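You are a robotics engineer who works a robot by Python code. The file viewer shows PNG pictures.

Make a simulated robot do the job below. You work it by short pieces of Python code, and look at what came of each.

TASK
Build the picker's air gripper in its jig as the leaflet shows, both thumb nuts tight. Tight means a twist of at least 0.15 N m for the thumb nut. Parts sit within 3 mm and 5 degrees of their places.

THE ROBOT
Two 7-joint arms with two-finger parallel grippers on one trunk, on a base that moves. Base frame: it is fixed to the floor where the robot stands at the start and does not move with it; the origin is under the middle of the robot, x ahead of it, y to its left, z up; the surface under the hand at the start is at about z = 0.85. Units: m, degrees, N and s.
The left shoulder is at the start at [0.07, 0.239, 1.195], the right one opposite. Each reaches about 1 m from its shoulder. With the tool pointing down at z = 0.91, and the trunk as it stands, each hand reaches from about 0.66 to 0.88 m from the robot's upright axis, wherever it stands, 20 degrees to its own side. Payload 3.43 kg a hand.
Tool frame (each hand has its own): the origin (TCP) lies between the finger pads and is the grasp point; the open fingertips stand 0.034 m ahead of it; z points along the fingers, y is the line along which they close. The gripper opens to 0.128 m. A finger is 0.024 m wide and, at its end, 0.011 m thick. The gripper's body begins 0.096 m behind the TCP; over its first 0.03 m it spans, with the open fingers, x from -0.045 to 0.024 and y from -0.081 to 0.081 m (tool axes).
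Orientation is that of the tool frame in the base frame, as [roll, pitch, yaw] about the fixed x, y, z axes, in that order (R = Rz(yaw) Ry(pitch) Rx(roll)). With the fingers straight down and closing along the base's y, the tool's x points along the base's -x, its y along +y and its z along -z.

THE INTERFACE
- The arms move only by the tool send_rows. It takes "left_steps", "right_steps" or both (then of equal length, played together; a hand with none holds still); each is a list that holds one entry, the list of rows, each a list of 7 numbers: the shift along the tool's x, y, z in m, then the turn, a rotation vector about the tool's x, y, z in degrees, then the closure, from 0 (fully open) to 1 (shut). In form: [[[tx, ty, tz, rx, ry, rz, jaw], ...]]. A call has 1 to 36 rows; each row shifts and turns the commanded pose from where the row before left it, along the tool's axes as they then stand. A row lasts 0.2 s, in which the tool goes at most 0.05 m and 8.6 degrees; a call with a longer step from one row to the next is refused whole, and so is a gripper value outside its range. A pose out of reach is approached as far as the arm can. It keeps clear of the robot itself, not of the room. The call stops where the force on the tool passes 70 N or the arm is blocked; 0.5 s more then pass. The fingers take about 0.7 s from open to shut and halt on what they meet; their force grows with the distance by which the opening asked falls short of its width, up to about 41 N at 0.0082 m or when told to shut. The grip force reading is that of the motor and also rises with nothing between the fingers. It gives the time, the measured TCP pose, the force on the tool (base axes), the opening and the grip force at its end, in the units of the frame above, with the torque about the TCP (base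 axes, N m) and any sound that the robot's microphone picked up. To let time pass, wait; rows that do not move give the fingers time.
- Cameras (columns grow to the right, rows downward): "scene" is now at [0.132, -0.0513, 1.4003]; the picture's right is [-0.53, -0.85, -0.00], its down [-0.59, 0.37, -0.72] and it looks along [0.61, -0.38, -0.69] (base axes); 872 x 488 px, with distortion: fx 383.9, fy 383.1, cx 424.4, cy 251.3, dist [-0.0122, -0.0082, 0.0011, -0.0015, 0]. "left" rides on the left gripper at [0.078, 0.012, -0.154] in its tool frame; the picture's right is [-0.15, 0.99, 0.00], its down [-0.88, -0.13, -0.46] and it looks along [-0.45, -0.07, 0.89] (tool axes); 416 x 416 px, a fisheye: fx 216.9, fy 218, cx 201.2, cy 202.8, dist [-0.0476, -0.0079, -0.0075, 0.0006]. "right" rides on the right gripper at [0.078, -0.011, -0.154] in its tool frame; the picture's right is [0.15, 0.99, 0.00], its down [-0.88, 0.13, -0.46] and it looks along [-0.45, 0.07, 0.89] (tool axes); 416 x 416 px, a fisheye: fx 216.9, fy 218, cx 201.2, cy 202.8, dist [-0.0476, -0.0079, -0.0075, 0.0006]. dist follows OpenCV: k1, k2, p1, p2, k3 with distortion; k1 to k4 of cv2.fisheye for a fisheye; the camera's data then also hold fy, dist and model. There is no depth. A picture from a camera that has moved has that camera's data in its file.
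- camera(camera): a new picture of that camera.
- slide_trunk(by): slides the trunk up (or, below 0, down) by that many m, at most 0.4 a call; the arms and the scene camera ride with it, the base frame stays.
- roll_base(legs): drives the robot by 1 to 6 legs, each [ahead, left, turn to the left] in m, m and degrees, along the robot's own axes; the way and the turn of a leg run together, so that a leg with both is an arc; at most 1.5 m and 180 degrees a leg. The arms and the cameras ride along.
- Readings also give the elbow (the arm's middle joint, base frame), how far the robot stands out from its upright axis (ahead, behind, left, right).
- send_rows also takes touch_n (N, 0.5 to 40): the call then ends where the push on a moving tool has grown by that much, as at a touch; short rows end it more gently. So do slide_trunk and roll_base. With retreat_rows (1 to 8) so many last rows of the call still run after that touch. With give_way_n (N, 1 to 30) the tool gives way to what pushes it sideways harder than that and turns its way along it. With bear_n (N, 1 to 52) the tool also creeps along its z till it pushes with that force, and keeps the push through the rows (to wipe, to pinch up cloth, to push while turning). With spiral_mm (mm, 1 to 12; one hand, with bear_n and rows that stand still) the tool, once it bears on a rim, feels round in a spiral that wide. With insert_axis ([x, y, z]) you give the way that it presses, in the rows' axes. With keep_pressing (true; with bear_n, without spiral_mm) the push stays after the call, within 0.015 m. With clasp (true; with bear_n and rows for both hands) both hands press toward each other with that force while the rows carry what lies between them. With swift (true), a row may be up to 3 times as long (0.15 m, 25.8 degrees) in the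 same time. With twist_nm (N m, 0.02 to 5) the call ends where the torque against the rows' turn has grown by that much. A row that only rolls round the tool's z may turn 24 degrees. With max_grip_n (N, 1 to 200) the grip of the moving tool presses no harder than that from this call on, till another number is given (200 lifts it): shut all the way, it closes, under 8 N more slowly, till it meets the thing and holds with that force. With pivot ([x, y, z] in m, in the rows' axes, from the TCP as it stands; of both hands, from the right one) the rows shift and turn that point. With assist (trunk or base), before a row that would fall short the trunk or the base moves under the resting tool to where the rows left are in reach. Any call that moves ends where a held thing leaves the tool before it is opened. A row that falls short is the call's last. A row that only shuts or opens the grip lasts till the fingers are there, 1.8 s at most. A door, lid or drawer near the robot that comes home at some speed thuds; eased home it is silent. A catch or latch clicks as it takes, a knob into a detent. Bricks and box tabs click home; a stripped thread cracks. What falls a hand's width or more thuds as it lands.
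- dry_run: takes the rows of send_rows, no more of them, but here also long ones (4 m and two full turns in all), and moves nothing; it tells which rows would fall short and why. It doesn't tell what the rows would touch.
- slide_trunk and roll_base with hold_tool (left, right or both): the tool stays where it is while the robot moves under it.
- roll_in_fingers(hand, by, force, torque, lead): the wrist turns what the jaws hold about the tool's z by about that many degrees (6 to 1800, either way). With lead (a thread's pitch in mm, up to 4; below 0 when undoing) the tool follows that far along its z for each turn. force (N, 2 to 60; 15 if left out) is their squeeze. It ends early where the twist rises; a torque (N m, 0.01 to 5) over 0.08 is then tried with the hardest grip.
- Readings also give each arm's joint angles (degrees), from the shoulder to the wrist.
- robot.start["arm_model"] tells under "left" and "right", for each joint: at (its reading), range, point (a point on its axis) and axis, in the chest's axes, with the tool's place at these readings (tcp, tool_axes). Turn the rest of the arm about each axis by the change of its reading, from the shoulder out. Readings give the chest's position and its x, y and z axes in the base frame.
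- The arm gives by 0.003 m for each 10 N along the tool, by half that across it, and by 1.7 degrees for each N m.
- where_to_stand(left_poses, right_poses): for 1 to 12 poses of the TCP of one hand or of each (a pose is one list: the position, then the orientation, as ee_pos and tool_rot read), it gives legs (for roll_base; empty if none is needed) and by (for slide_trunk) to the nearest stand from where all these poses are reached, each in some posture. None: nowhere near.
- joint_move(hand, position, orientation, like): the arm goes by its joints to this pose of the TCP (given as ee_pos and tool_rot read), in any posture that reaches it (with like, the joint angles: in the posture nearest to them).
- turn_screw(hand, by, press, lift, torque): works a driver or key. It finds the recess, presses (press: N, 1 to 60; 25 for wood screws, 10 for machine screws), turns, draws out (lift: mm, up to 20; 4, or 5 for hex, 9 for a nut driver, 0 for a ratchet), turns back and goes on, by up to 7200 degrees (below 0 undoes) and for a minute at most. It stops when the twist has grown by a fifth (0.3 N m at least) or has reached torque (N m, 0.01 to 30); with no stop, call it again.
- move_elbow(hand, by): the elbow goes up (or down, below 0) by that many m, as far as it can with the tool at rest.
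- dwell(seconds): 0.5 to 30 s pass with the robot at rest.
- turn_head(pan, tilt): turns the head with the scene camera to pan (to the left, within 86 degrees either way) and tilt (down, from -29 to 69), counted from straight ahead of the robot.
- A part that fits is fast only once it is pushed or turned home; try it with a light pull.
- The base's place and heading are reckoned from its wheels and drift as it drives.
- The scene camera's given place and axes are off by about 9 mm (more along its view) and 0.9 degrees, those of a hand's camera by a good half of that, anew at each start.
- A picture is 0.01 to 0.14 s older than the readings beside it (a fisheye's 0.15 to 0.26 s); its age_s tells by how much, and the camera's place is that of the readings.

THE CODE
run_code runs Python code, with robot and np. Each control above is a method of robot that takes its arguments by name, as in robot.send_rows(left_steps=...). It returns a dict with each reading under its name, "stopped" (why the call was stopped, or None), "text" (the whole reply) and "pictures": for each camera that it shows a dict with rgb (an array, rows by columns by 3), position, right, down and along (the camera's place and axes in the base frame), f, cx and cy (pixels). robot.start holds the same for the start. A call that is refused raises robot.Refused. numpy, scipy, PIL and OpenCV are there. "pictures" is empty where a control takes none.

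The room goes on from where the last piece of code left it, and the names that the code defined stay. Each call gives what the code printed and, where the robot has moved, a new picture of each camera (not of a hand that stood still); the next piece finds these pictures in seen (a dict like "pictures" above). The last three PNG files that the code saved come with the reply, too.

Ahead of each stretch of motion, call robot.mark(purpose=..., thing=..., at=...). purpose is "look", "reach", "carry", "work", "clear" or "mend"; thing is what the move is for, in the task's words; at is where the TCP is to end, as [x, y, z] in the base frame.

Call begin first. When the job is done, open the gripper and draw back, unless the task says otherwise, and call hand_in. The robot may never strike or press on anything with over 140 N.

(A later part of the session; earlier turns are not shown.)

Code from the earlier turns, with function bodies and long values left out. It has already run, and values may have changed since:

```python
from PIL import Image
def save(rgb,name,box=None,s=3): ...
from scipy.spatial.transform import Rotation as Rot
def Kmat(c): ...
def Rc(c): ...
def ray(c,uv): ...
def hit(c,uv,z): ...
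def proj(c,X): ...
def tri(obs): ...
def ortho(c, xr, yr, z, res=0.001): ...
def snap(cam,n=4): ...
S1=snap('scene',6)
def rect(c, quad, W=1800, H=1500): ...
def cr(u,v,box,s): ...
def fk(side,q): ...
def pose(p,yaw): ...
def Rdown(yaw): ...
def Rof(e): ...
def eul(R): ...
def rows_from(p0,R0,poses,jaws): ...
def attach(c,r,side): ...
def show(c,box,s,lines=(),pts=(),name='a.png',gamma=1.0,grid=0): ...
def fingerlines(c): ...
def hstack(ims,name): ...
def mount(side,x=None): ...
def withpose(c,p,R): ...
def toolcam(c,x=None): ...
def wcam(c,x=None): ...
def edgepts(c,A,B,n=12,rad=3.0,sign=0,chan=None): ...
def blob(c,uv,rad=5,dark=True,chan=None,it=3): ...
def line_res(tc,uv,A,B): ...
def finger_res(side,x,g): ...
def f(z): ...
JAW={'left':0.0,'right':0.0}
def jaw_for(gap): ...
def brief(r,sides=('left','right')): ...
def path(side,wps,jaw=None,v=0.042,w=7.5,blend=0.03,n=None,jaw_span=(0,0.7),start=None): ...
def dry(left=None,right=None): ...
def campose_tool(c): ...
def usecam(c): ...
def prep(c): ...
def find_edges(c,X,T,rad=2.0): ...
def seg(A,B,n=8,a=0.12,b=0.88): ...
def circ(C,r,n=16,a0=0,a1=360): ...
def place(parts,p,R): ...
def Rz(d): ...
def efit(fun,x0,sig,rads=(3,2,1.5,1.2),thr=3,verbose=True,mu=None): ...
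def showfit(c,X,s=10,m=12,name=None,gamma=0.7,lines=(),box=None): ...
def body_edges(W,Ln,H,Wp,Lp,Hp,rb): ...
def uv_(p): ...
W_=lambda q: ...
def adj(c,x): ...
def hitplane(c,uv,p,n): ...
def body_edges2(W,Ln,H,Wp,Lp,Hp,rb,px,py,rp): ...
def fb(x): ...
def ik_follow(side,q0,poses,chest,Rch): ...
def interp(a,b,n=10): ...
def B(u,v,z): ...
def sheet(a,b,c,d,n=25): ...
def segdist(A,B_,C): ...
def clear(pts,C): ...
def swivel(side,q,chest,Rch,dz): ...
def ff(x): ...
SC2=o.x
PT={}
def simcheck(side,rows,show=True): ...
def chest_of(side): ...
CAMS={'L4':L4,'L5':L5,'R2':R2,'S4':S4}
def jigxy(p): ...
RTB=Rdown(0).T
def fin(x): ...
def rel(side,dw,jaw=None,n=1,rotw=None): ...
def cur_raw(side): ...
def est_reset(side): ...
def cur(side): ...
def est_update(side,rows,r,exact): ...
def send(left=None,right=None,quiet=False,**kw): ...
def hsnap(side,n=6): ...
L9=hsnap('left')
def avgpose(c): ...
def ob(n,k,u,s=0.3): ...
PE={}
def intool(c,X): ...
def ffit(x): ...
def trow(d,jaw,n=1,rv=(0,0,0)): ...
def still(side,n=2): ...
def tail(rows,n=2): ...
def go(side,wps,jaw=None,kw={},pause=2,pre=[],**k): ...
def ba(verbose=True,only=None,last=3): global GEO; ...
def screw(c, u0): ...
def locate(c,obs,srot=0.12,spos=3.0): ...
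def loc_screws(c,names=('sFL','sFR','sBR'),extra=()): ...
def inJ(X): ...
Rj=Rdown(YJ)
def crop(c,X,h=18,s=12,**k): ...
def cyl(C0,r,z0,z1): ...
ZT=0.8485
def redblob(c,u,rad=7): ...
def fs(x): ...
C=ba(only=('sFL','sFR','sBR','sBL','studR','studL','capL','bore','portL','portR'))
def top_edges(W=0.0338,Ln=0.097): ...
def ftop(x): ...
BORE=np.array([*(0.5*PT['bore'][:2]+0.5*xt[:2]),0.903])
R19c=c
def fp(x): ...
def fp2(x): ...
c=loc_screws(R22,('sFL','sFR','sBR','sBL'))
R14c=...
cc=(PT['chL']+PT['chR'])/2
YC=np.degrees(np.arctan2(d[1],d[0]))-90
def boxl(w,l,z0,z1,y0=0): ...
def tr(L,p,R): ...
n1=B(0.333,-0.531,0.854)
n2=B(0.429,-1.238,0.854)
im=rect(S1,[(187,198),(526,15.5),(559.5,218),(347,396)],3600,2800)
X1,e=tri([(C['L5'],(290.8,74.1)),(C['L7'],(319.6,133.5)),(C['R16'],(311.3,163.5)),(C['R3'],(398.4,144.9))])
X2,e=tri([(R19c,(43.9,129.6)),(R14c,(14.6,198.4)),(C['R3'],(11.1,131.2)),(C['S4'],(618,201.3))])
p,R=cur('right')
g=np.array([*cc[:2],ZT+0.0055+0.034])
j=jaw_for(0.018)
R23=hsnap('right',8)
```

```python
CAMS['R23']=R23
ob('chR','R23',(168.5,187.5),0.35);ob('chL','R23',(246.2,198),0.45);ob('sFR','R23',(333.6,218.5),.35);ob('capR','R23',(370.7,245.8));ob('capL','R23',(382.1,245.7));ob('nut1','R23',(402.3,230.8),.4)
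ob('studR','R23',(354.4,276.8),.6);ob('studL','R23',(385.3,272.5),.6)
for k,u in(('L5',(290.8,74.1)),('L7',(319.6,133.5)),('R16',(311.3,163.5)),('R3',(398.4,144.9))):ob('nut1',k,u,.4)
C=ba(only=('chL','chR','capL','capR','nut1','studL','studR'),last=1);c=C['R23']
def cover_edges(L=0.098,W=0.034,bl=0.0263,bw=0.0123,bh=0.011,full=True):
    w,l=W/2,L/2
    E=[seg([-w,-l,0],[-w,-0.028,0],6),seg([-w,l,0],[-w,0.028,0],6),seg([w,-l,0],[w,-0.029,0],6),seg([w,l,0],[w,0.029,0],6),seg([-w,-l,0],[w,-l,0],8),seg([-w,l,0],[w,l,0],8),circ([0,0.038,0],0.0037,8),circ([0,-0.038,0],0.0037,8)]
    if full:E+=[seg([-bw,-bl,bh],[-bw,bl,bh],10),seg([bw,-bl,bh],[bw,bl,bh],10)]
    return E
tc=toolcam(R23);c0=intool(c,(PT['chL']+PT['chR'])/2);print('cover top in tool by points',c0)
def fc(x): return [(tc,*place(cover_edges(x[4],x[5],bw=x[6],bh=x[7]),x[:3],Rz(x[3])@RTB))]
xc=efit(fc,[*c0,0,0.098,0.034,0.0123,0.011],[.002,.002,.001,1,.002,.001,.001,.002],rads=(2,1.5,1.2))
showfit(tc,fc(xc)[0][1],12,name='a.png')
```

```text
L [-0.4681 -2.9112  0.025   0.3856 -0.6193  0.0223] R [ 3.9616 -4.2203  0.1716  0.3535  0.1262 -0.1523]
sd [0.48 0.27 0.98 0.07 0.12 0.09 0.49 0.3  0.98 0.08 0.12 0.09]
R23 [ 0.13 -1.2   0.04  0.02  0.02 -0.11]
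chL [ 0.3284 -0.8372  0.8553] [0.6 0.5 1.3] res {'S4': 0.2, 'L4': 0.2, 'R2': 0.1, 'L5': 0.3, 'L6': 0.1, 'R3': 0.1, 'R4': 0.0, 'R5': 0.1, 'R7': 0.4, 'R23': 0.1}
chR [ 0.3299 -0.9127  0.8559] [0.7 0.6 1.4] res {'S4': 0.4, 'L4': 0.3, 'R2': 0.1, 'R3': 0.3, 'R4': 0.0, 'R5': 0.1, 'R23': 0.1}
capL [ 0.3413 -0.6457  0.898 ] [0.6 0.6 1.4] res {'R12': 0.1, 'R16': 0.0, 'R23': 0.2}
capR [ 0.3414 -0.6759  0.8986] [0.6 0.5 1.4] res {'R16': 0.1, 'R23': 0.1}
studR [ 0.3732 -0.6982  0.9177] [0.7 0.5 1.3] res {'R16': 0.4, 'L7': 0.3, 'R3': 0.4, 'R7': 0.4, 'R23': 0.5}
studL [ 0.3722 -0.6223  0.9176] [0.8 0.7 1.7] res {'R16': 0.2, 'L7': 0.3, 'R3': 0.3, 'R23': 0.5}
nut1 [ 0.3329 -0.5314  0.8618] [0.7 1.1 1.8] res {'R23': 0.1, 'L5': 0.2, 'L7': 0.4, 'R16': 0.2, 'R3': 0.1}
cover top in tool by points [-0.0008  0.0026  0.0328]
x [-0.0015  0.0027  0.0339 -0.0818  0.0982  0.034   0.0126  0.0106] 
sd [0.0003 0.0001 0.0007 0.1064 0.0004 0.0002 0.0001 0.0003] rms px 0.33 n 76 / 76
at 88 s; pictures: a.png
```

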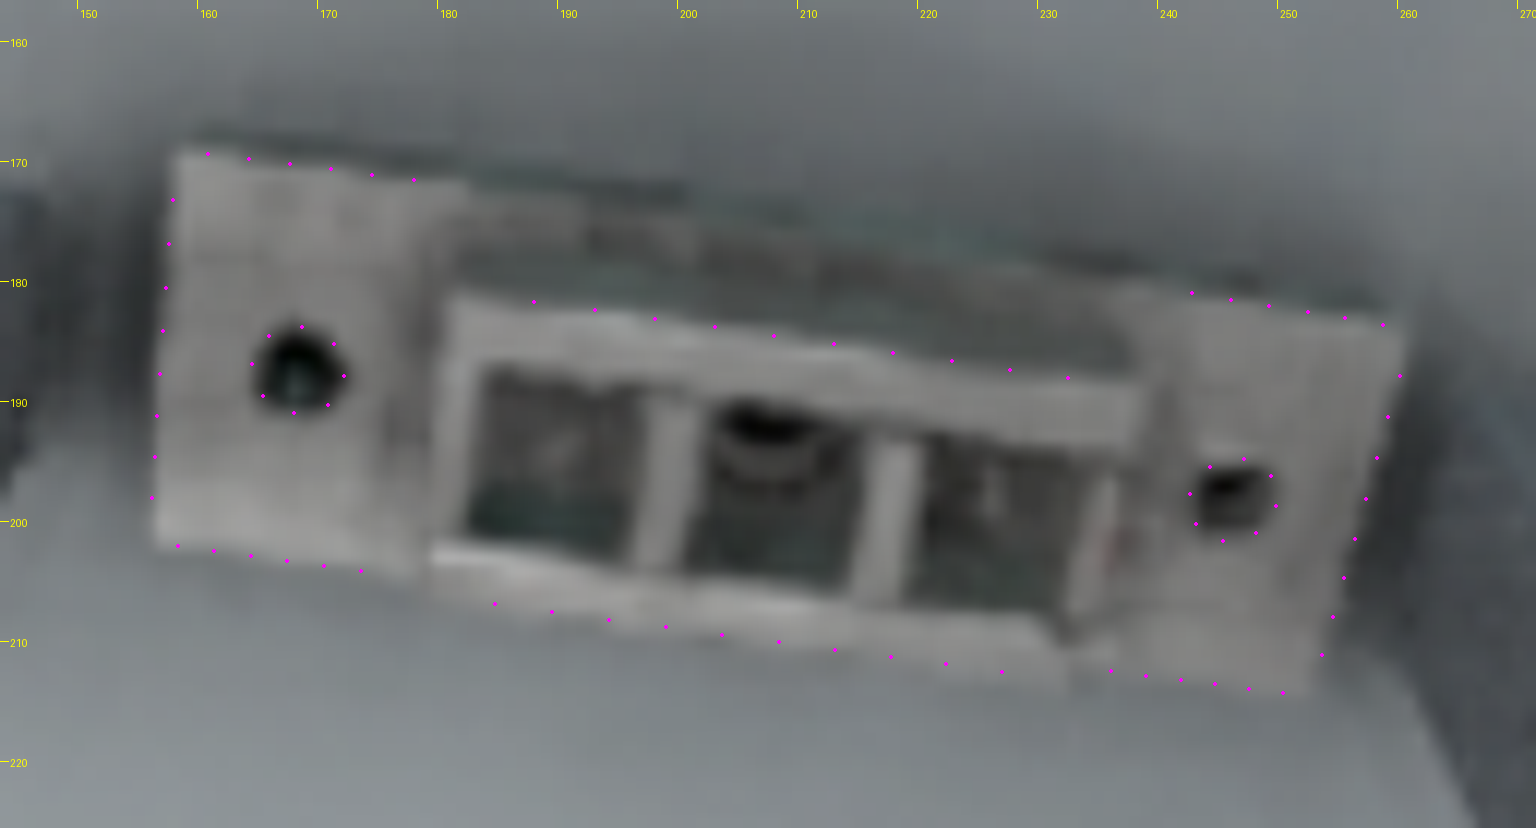

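```python
r=send(right=trow([-0.0013,0.0027,0.0043],JAW['right'],2)+still('right',1),touch_n=4)
r=send(right=tail(trow([0,0,0],1.0),1),max_grip_n=200)
R24=hsnap('right',8);tc=toolcam(R24)
def fc(x): return [(tc,*place(cover_edges(0.0982,0.034,bw=0.0126,bh=0.0106),x[:3],Rot.from_rotvec(np.radians(x[3:6])).as_matrix()@RTB))]
xc=efit(fc,[0,0,0.0295,0,0,0],[.002,.002,.002,.5,1,1],rads=(2,1.5,1.2))
showfit(tc,fc(xc)[0][1],12,name='a.png')
```

```text
t 88.7 stopped None
right p [0.4595, -0.8111, 0.8851] rot [-179.8, -0.2, -170.0] F [0.0, 1.0, -0.8] T [-0.05, 0.01, 0.01] gap 0.1136 gf 0.0 
   q [75.5, 44.3, -115.3, 116.6, 62.4, -64.5, 80.0] elbow [0.4203, -1.109, 1.2811]
  >> right joints allow a turn about the tool's z of: [100.0, -260.0]
   reading-expected mm [-0.7  0.8  0.7] deg [-0.07  0.15 -0.01]
   est right [ 0.3295 -0.8733  0.8843] [-179.891    -0.1228 -170.0183]
t 89.5 stopped None
right p [0.4597, -0.8115, 0.885] rot [-179.7, -0.2, -170.0] F [-0.2, 0.2, 0.2] T [-0.05, -0.02, 0.02] gap 0.0979 gf 40.9 
   q [75.5, 44.2, -115.3, 116.6, 62.5, -64.6, 79.9] elbow [0.4203, -1.109, 1.2811]
  >> right joints allow a turn about the tool's z of: [100.0, -260.0]
   reading-expected mm [-0.7  0.3  0.5] deg [-0.14  0.13  0.  ]
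   est right [ 0.3293 -0.8733  0.8844] [-179.8549   -0.1557 -170.0183]
x [-0.0008  0.0003  0.0301  0.4765  0.5135  0.2056] 
sd [0.0002 0.0001 0.0004 0.5925 0.4194 0.2741] rms px 0.41 n 71 / 76
at 90 s; pictures: scene, right, a.png
```

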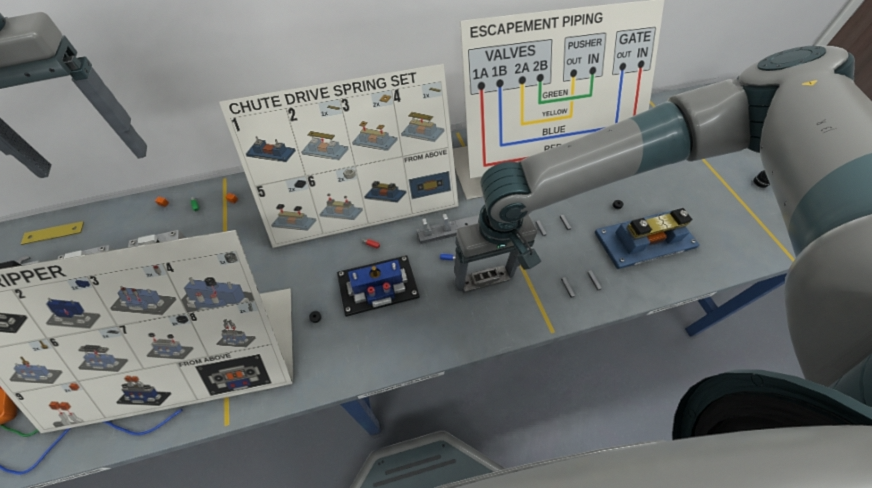

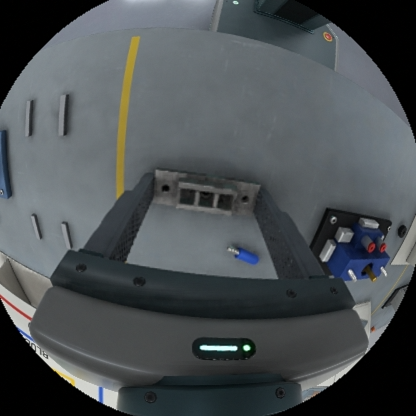

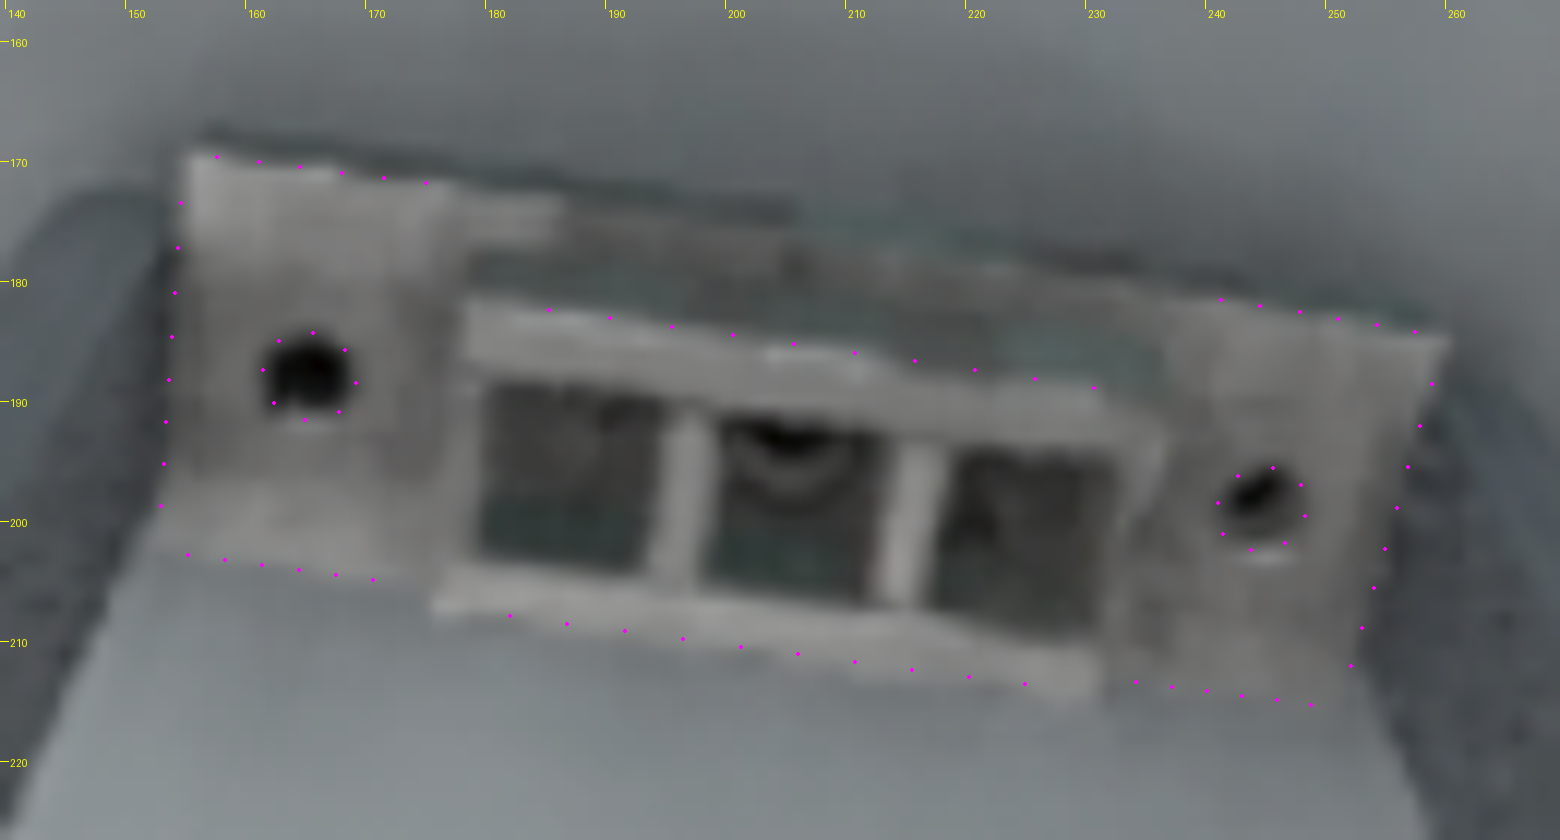

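```python
robot.mark(purpose='carry',thing='cover',at=[float(x) for x in BORE+[0,0,0.036]])
p,R=cur('right');ct=np.array([-0.0006,0.0002,0.036])
hov=np.r_[BORE[:2],0.926]-Rj@ct
r=go('right',[(p+[0,0,0.105],R),(hov+[0,0,0.028],Rj),(hov,Rj)],blend=0.035,v=0.036,pause=3)
R25=hsnap('right',8)
show(R25,(135,115,280,230),11,name='a.png',grid=10,gamma=0.75)
```

```text
t 92.8 stopped None
right p [0.4675, -0.5952, 0.9623] rot [-179.9, 0.2, -170.2] F [-0.8, -0.1, -2.8] T [0.0, -0.01, -0.01] gap 0.0979 gf 40.9 
   q [81.5, 17.4, -107.6, 107.0, 75.4, -73.5, 91.9] elbow [0.4926, -0.9184, 1.3044]
  >> right joints allow a turn about the tool's z of: [100.0, -260.0]
   reading-expected mm [-0.6  0.4 -0.3] deg [-0.09 -0.14 -0.03]
   est right [ 0.3709 -0.6605  0.9619] [-179.9775    0.0341 -170.1301]
at 93 s; pictures: scene, right, a.png
```

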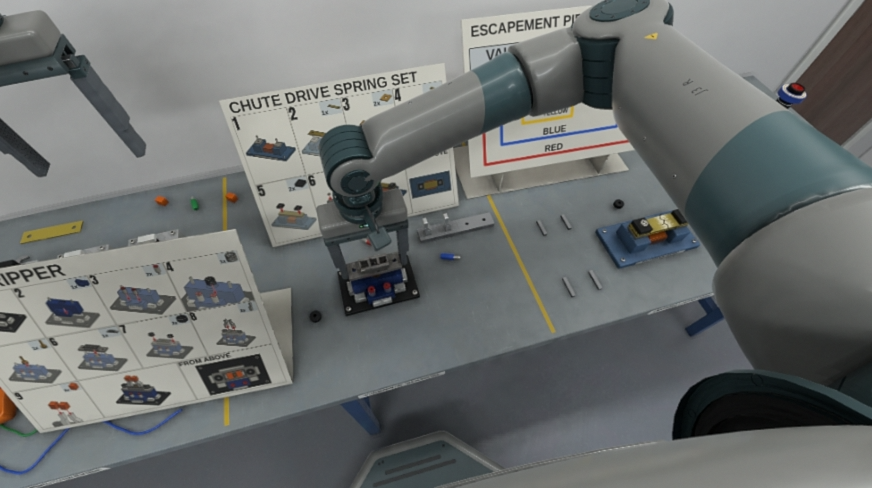

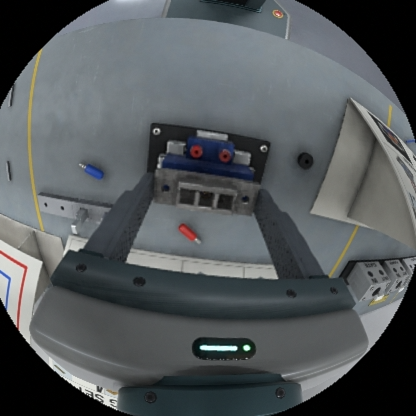

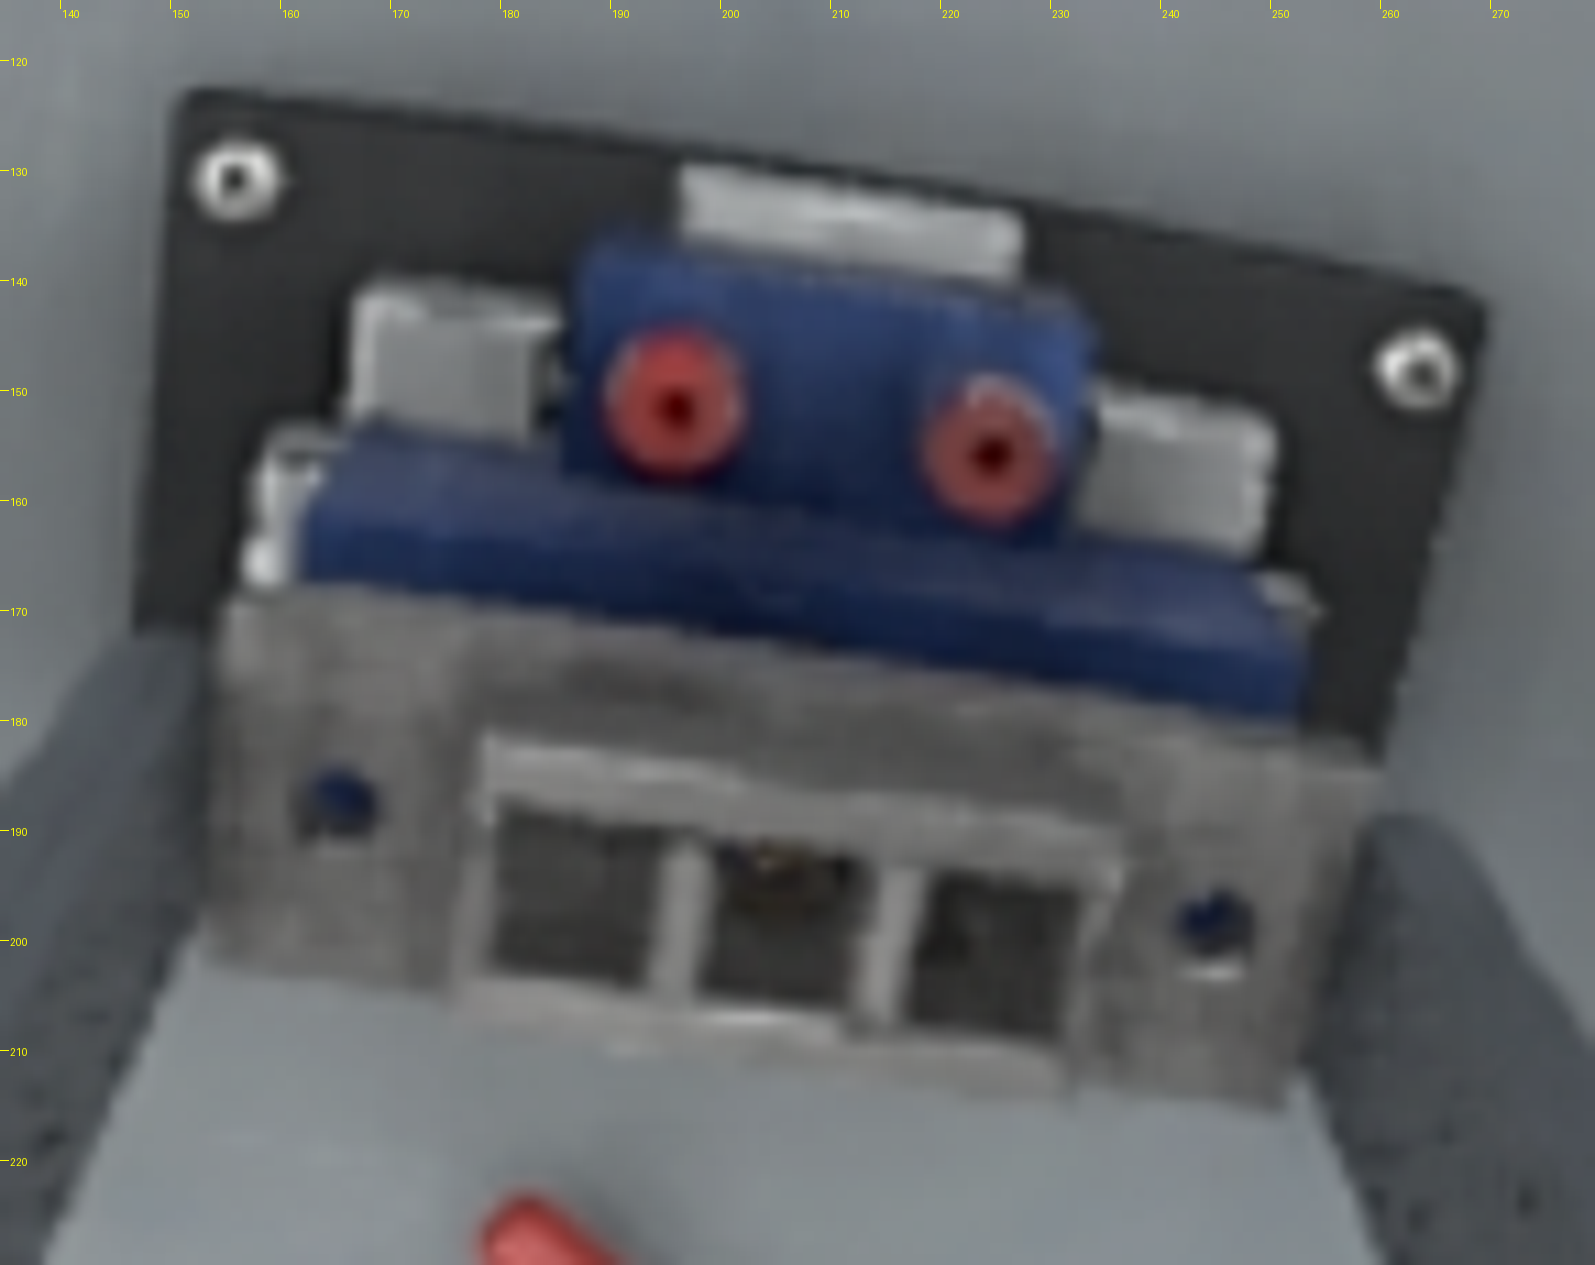

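```python
c=loc_screws(R25,('sFL','sFR'),extra=[(PT['capR'],(196.1,151.6),.3),(PT['capL'],(224.7,155.7),.3)])
holes=[xc[:3]+Rot.from_rotvec(np.radians(xc[3:6])).as_matrix()@np.array([0,s*0.038,0]) for s in(1,-1)]
ds=[intool(c,PT[n])-h for n,h in zip(('studL','studR'),holes)];print(np.array(ds)*1000,intool(c,BORE)-xc[:3])
tc=toolcam(R25);print('holes seen',hit(tc,[(244.7,198.7),(165.1,187.7)],xc[2]))
```

```text
locate: shift [-0.5 -0.9  0.3] rot [-0.    0.01 -0.02] res [[-0.0, -0.0], [0.0, -0.1], [-0.1, -0.1], [0.1, 0.4]]
[[-1.4737  0.8567 14.1786]
 [-1.4545  0.9203 14.7071]] [-0.0005  0.0008  0.0291]
holes seen [[-0.0005  0.0381  0.0301]
 [-0.0006 -0.038   0.0301]]
at 93 s; pictures: none, as the robot has not moved
```

```python
z0=cur('right')[0][2]
r=send(right=trow([-0.001,0.0009,0.002],1.0)+trow([0,0,0.025],1.0,8),touch_n=5)
print('sunk',z0-cur('right')[0][2])
R26=hsnap('right',8);c=loc_screws(R26,('sFL','sFR'),extra=[(PT[n],blob(R26,proj(R26,PT[n]),3,True,(1,0,0)),.5) for n in('capR','capL')]);print('body top in tool',intool(c,BORE))
show(R26,(135,115,280,230),11,name='a.png',grid=10,gamma=0.75)
```

```text
t 95.3 stopped stopped in row 9 (right hand): the force on the tool changed by as much as was asked; the commanded pose now lies on the row's line, as far along as the tool got
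right p [0.4705, -0.5948, 0.9388] rot [-179.8, 0.1, -170.2] F [-0.6, 0.7, -2.9] T [-0.01, 0.0, -0.01] gap 0.0979 gf 41.1 
   q [80.0, 16.7, -109.0, 104.9, 74.0, -71.9, 91.4] elbow [0.4919, -0.9137, 1.2928]
  >> right joints allow a turn about the tool's z of: [100.0, -260.0]
  >> stopped in row 9 (right hand): the force on the tool changed by as much as was asked; the commanded pose now lies on the row's line, as far along as the tool got
   est right [ 0.3728 -0.6603  0.9388] [-179.7868    0.0326 -170.1827]
sunk 0.023081804745648138
   locate: shift [-0.6 -0.1 -0.1] rot [-0.01  0.01  0.  ] res [[-0.0, -0.0], [-0.0, -0.0], [0.1, 0.3], [0.1, -0.1]]
body top in tool [0.0005 0.0002 0.0358]
at 95 s; pictures: scene, right, a.png
```

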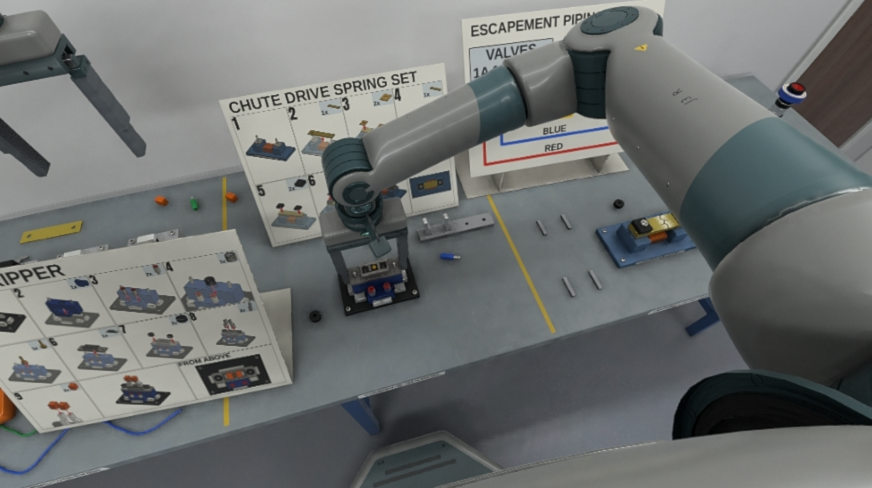

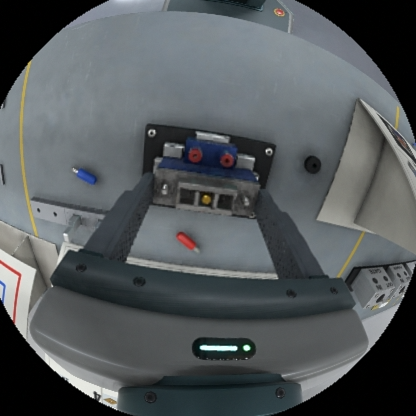

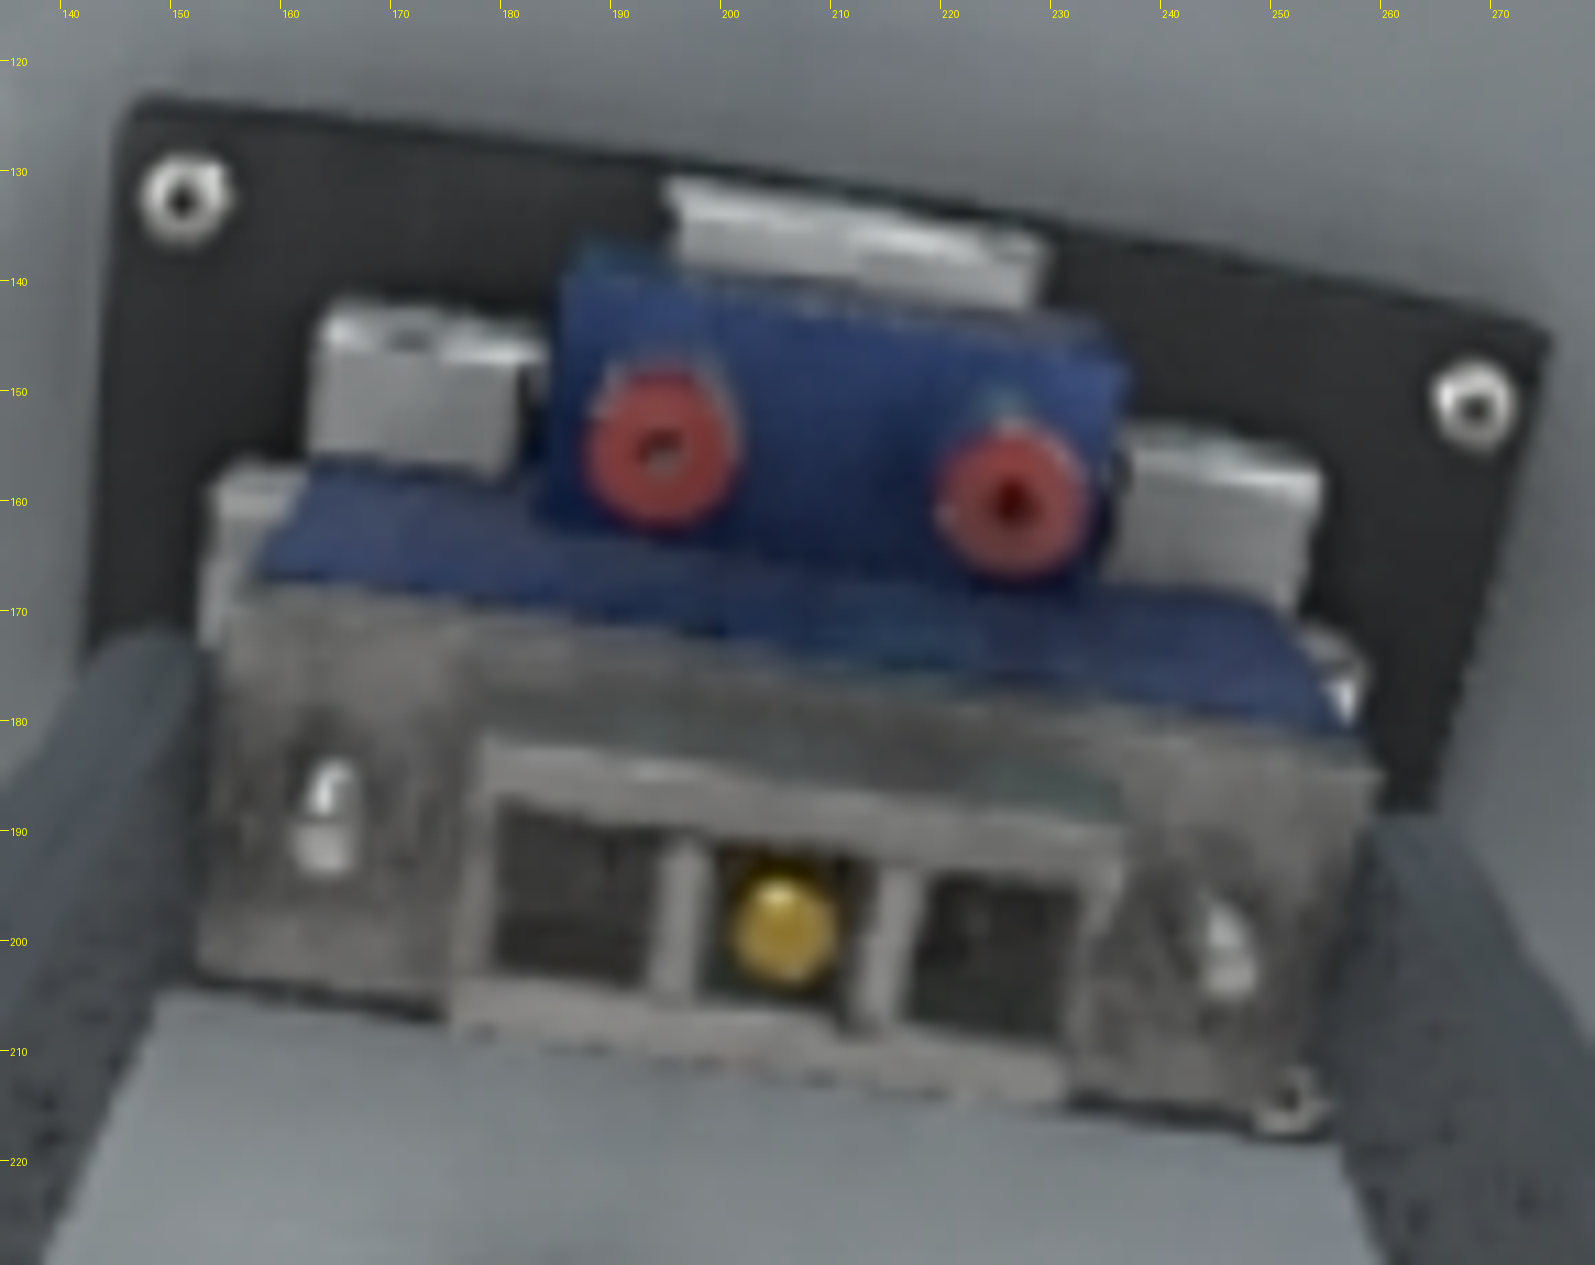

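```python
R26c=c
S6=snap('scene');S6a=adj(S6,SC2+PE['S4'])
edge=[[B(0.219,-0.476,0.85),B(0.37,-0.484,1.12)]]
show(S6a,(200,200,420,400),7,name='a.png',grid=10,lines=edge)
show(R26c,(290,80,416,280),6,name='b.png',grid=10,lines=edge)
show(C['L5'],(270,0,416,160),7,name='c.png',grid=10,lines=edge)
```

```text
at 95 s; pictures: a.png, b.png, c.png
```

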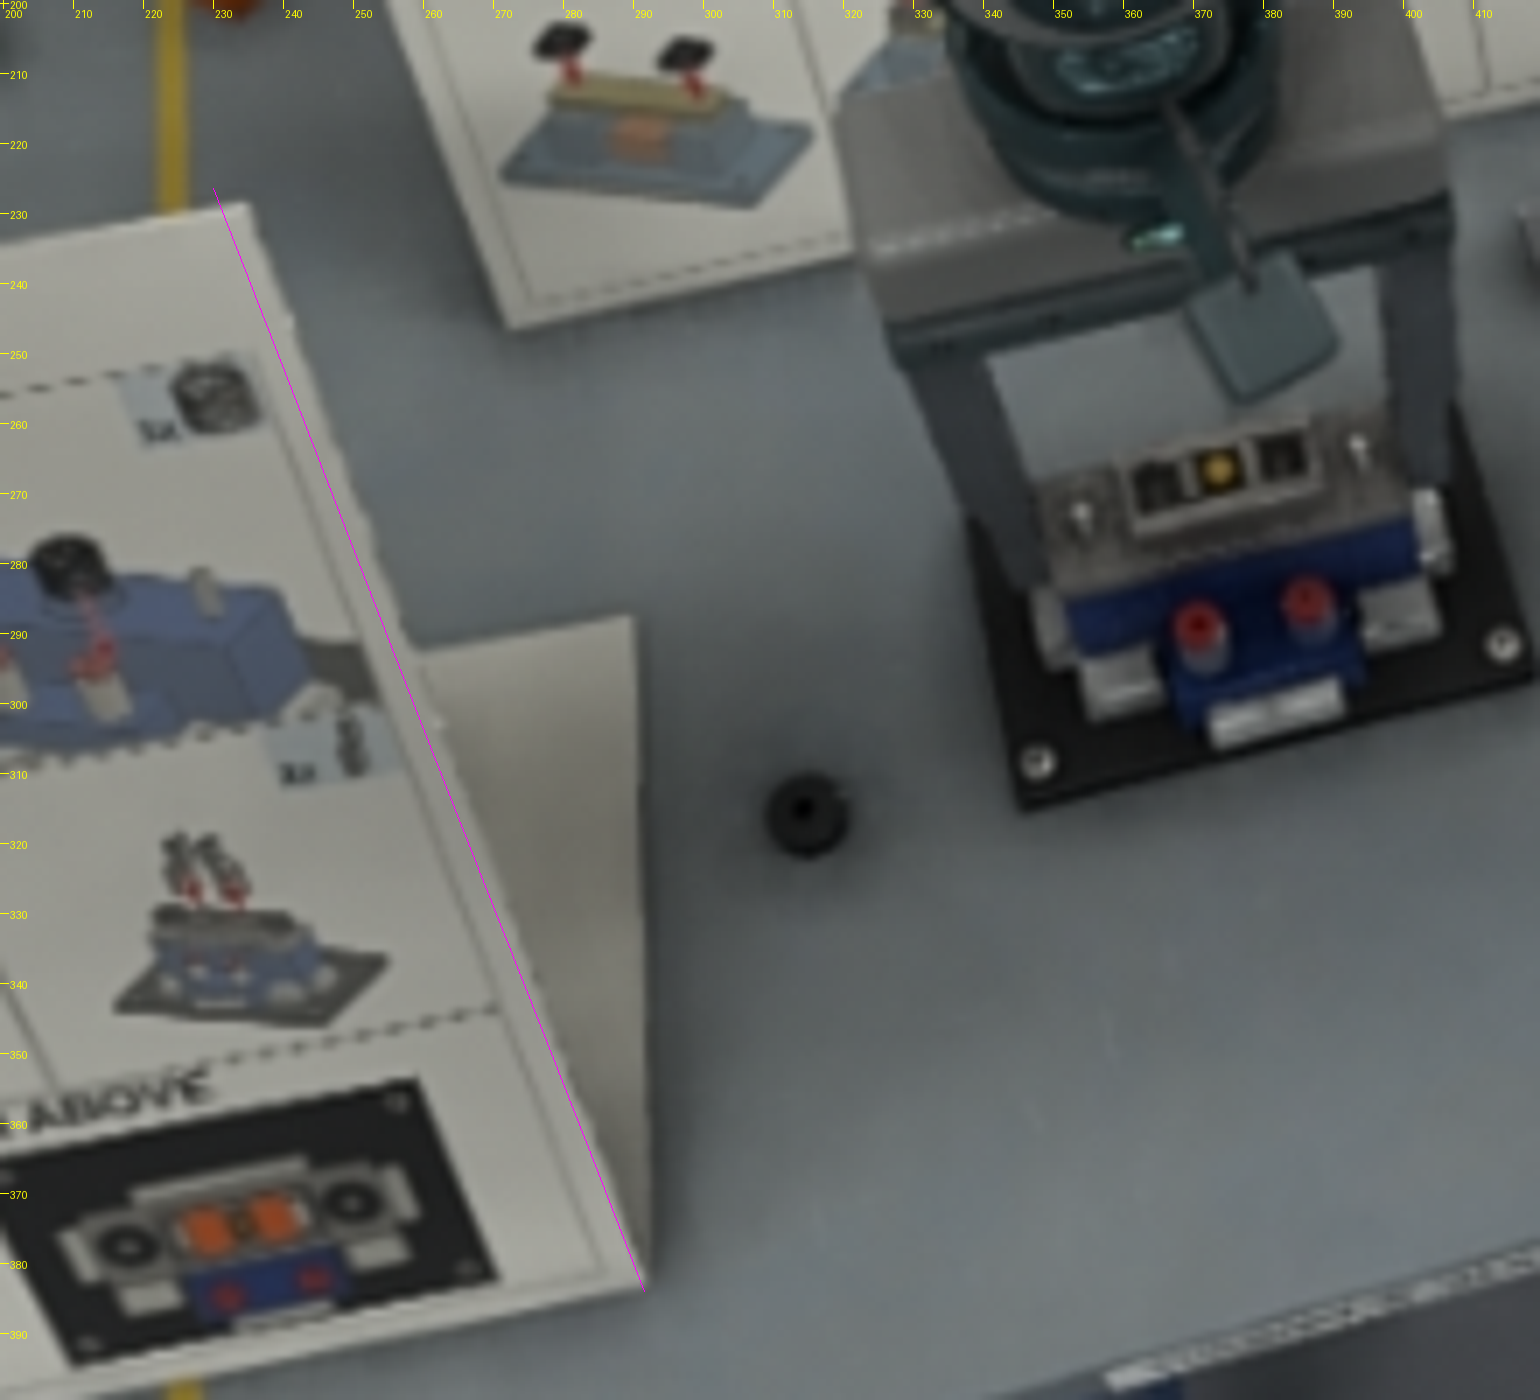

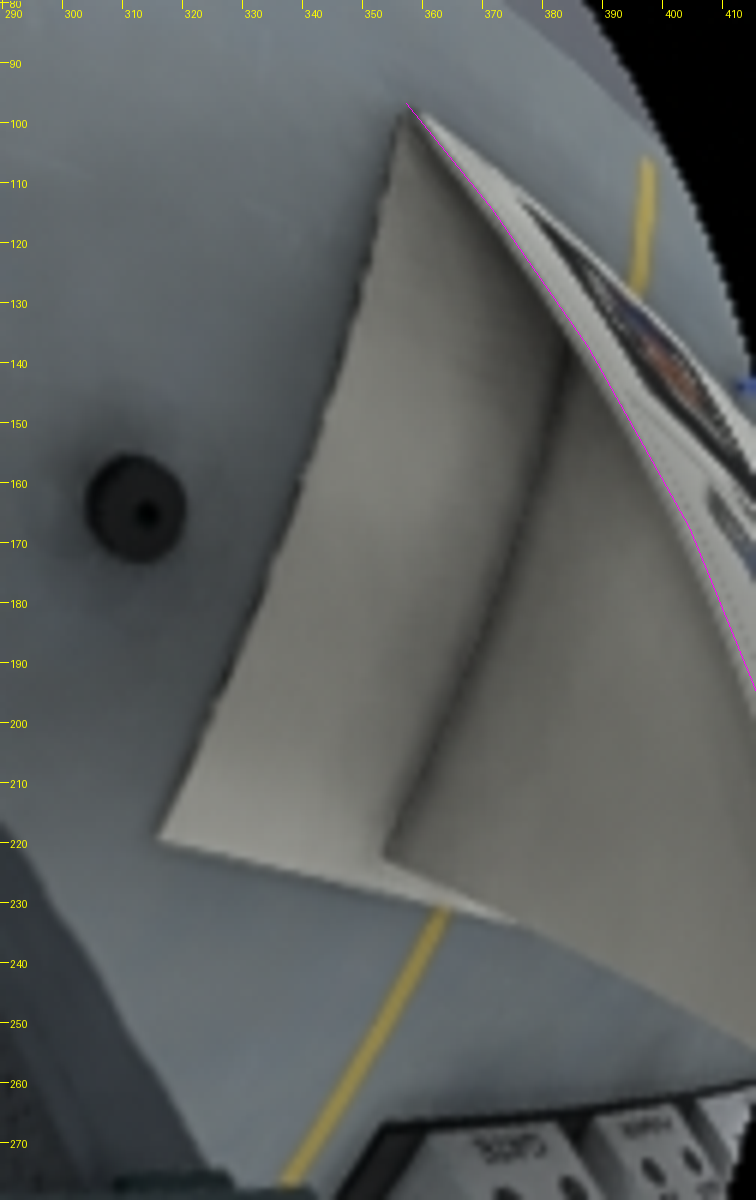

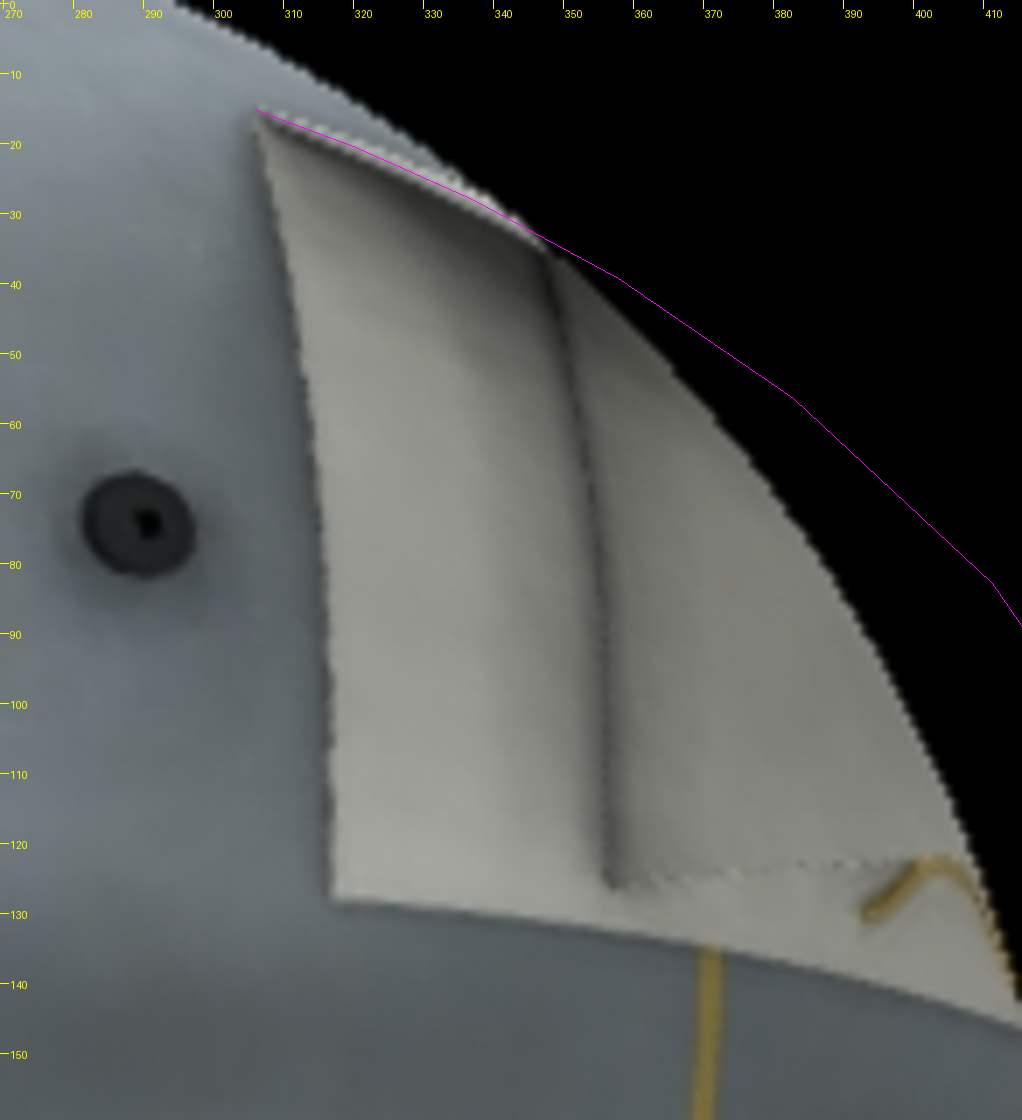

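```python
print('base corner',uv_(tri([(S6a,(290,287.5)),(R26c,(315.7,219)),(C['L5'],(316.5,128))])[0]),uv_(hit(S6a,(291.5,383),0.85)))
L9c=wcam(L9)
show(L9c,(50,30,150,130),10,name='a.png',grid=10)
X,e=tri([(S6a,(235,228.5)),(L9c,(78,106))]);print('top corner',uv_(X),e)
# wrist outline: rings about the tool axis
p,R=R26c['tp'],R26c['tR']
rings=[(list(circ(p+[0,0,h],0.04,25,0,359.9)[0]),col) for h,col in((0.11,(255,0,0)),(0.16,(255,255,0)),(0.20,(0,255,0)),(0.236,(0,255,255)),(0.27,(255,0,255)))]
show(S6a,(280,100,480,300),7,name='b.png',grid=10,lines=rings,gamma=0.7)
```

```text
base corner [ 0.4109 -0.4892  0.8506] [ 0.2209 -0.4759  0.85  ]
top corner [ 0.3724 -0.4871  1.1112] [array([ 0.1, -0.1]), array([ 0.1, -0.2])]
at 95 s; pictures: a.png, b.png
```

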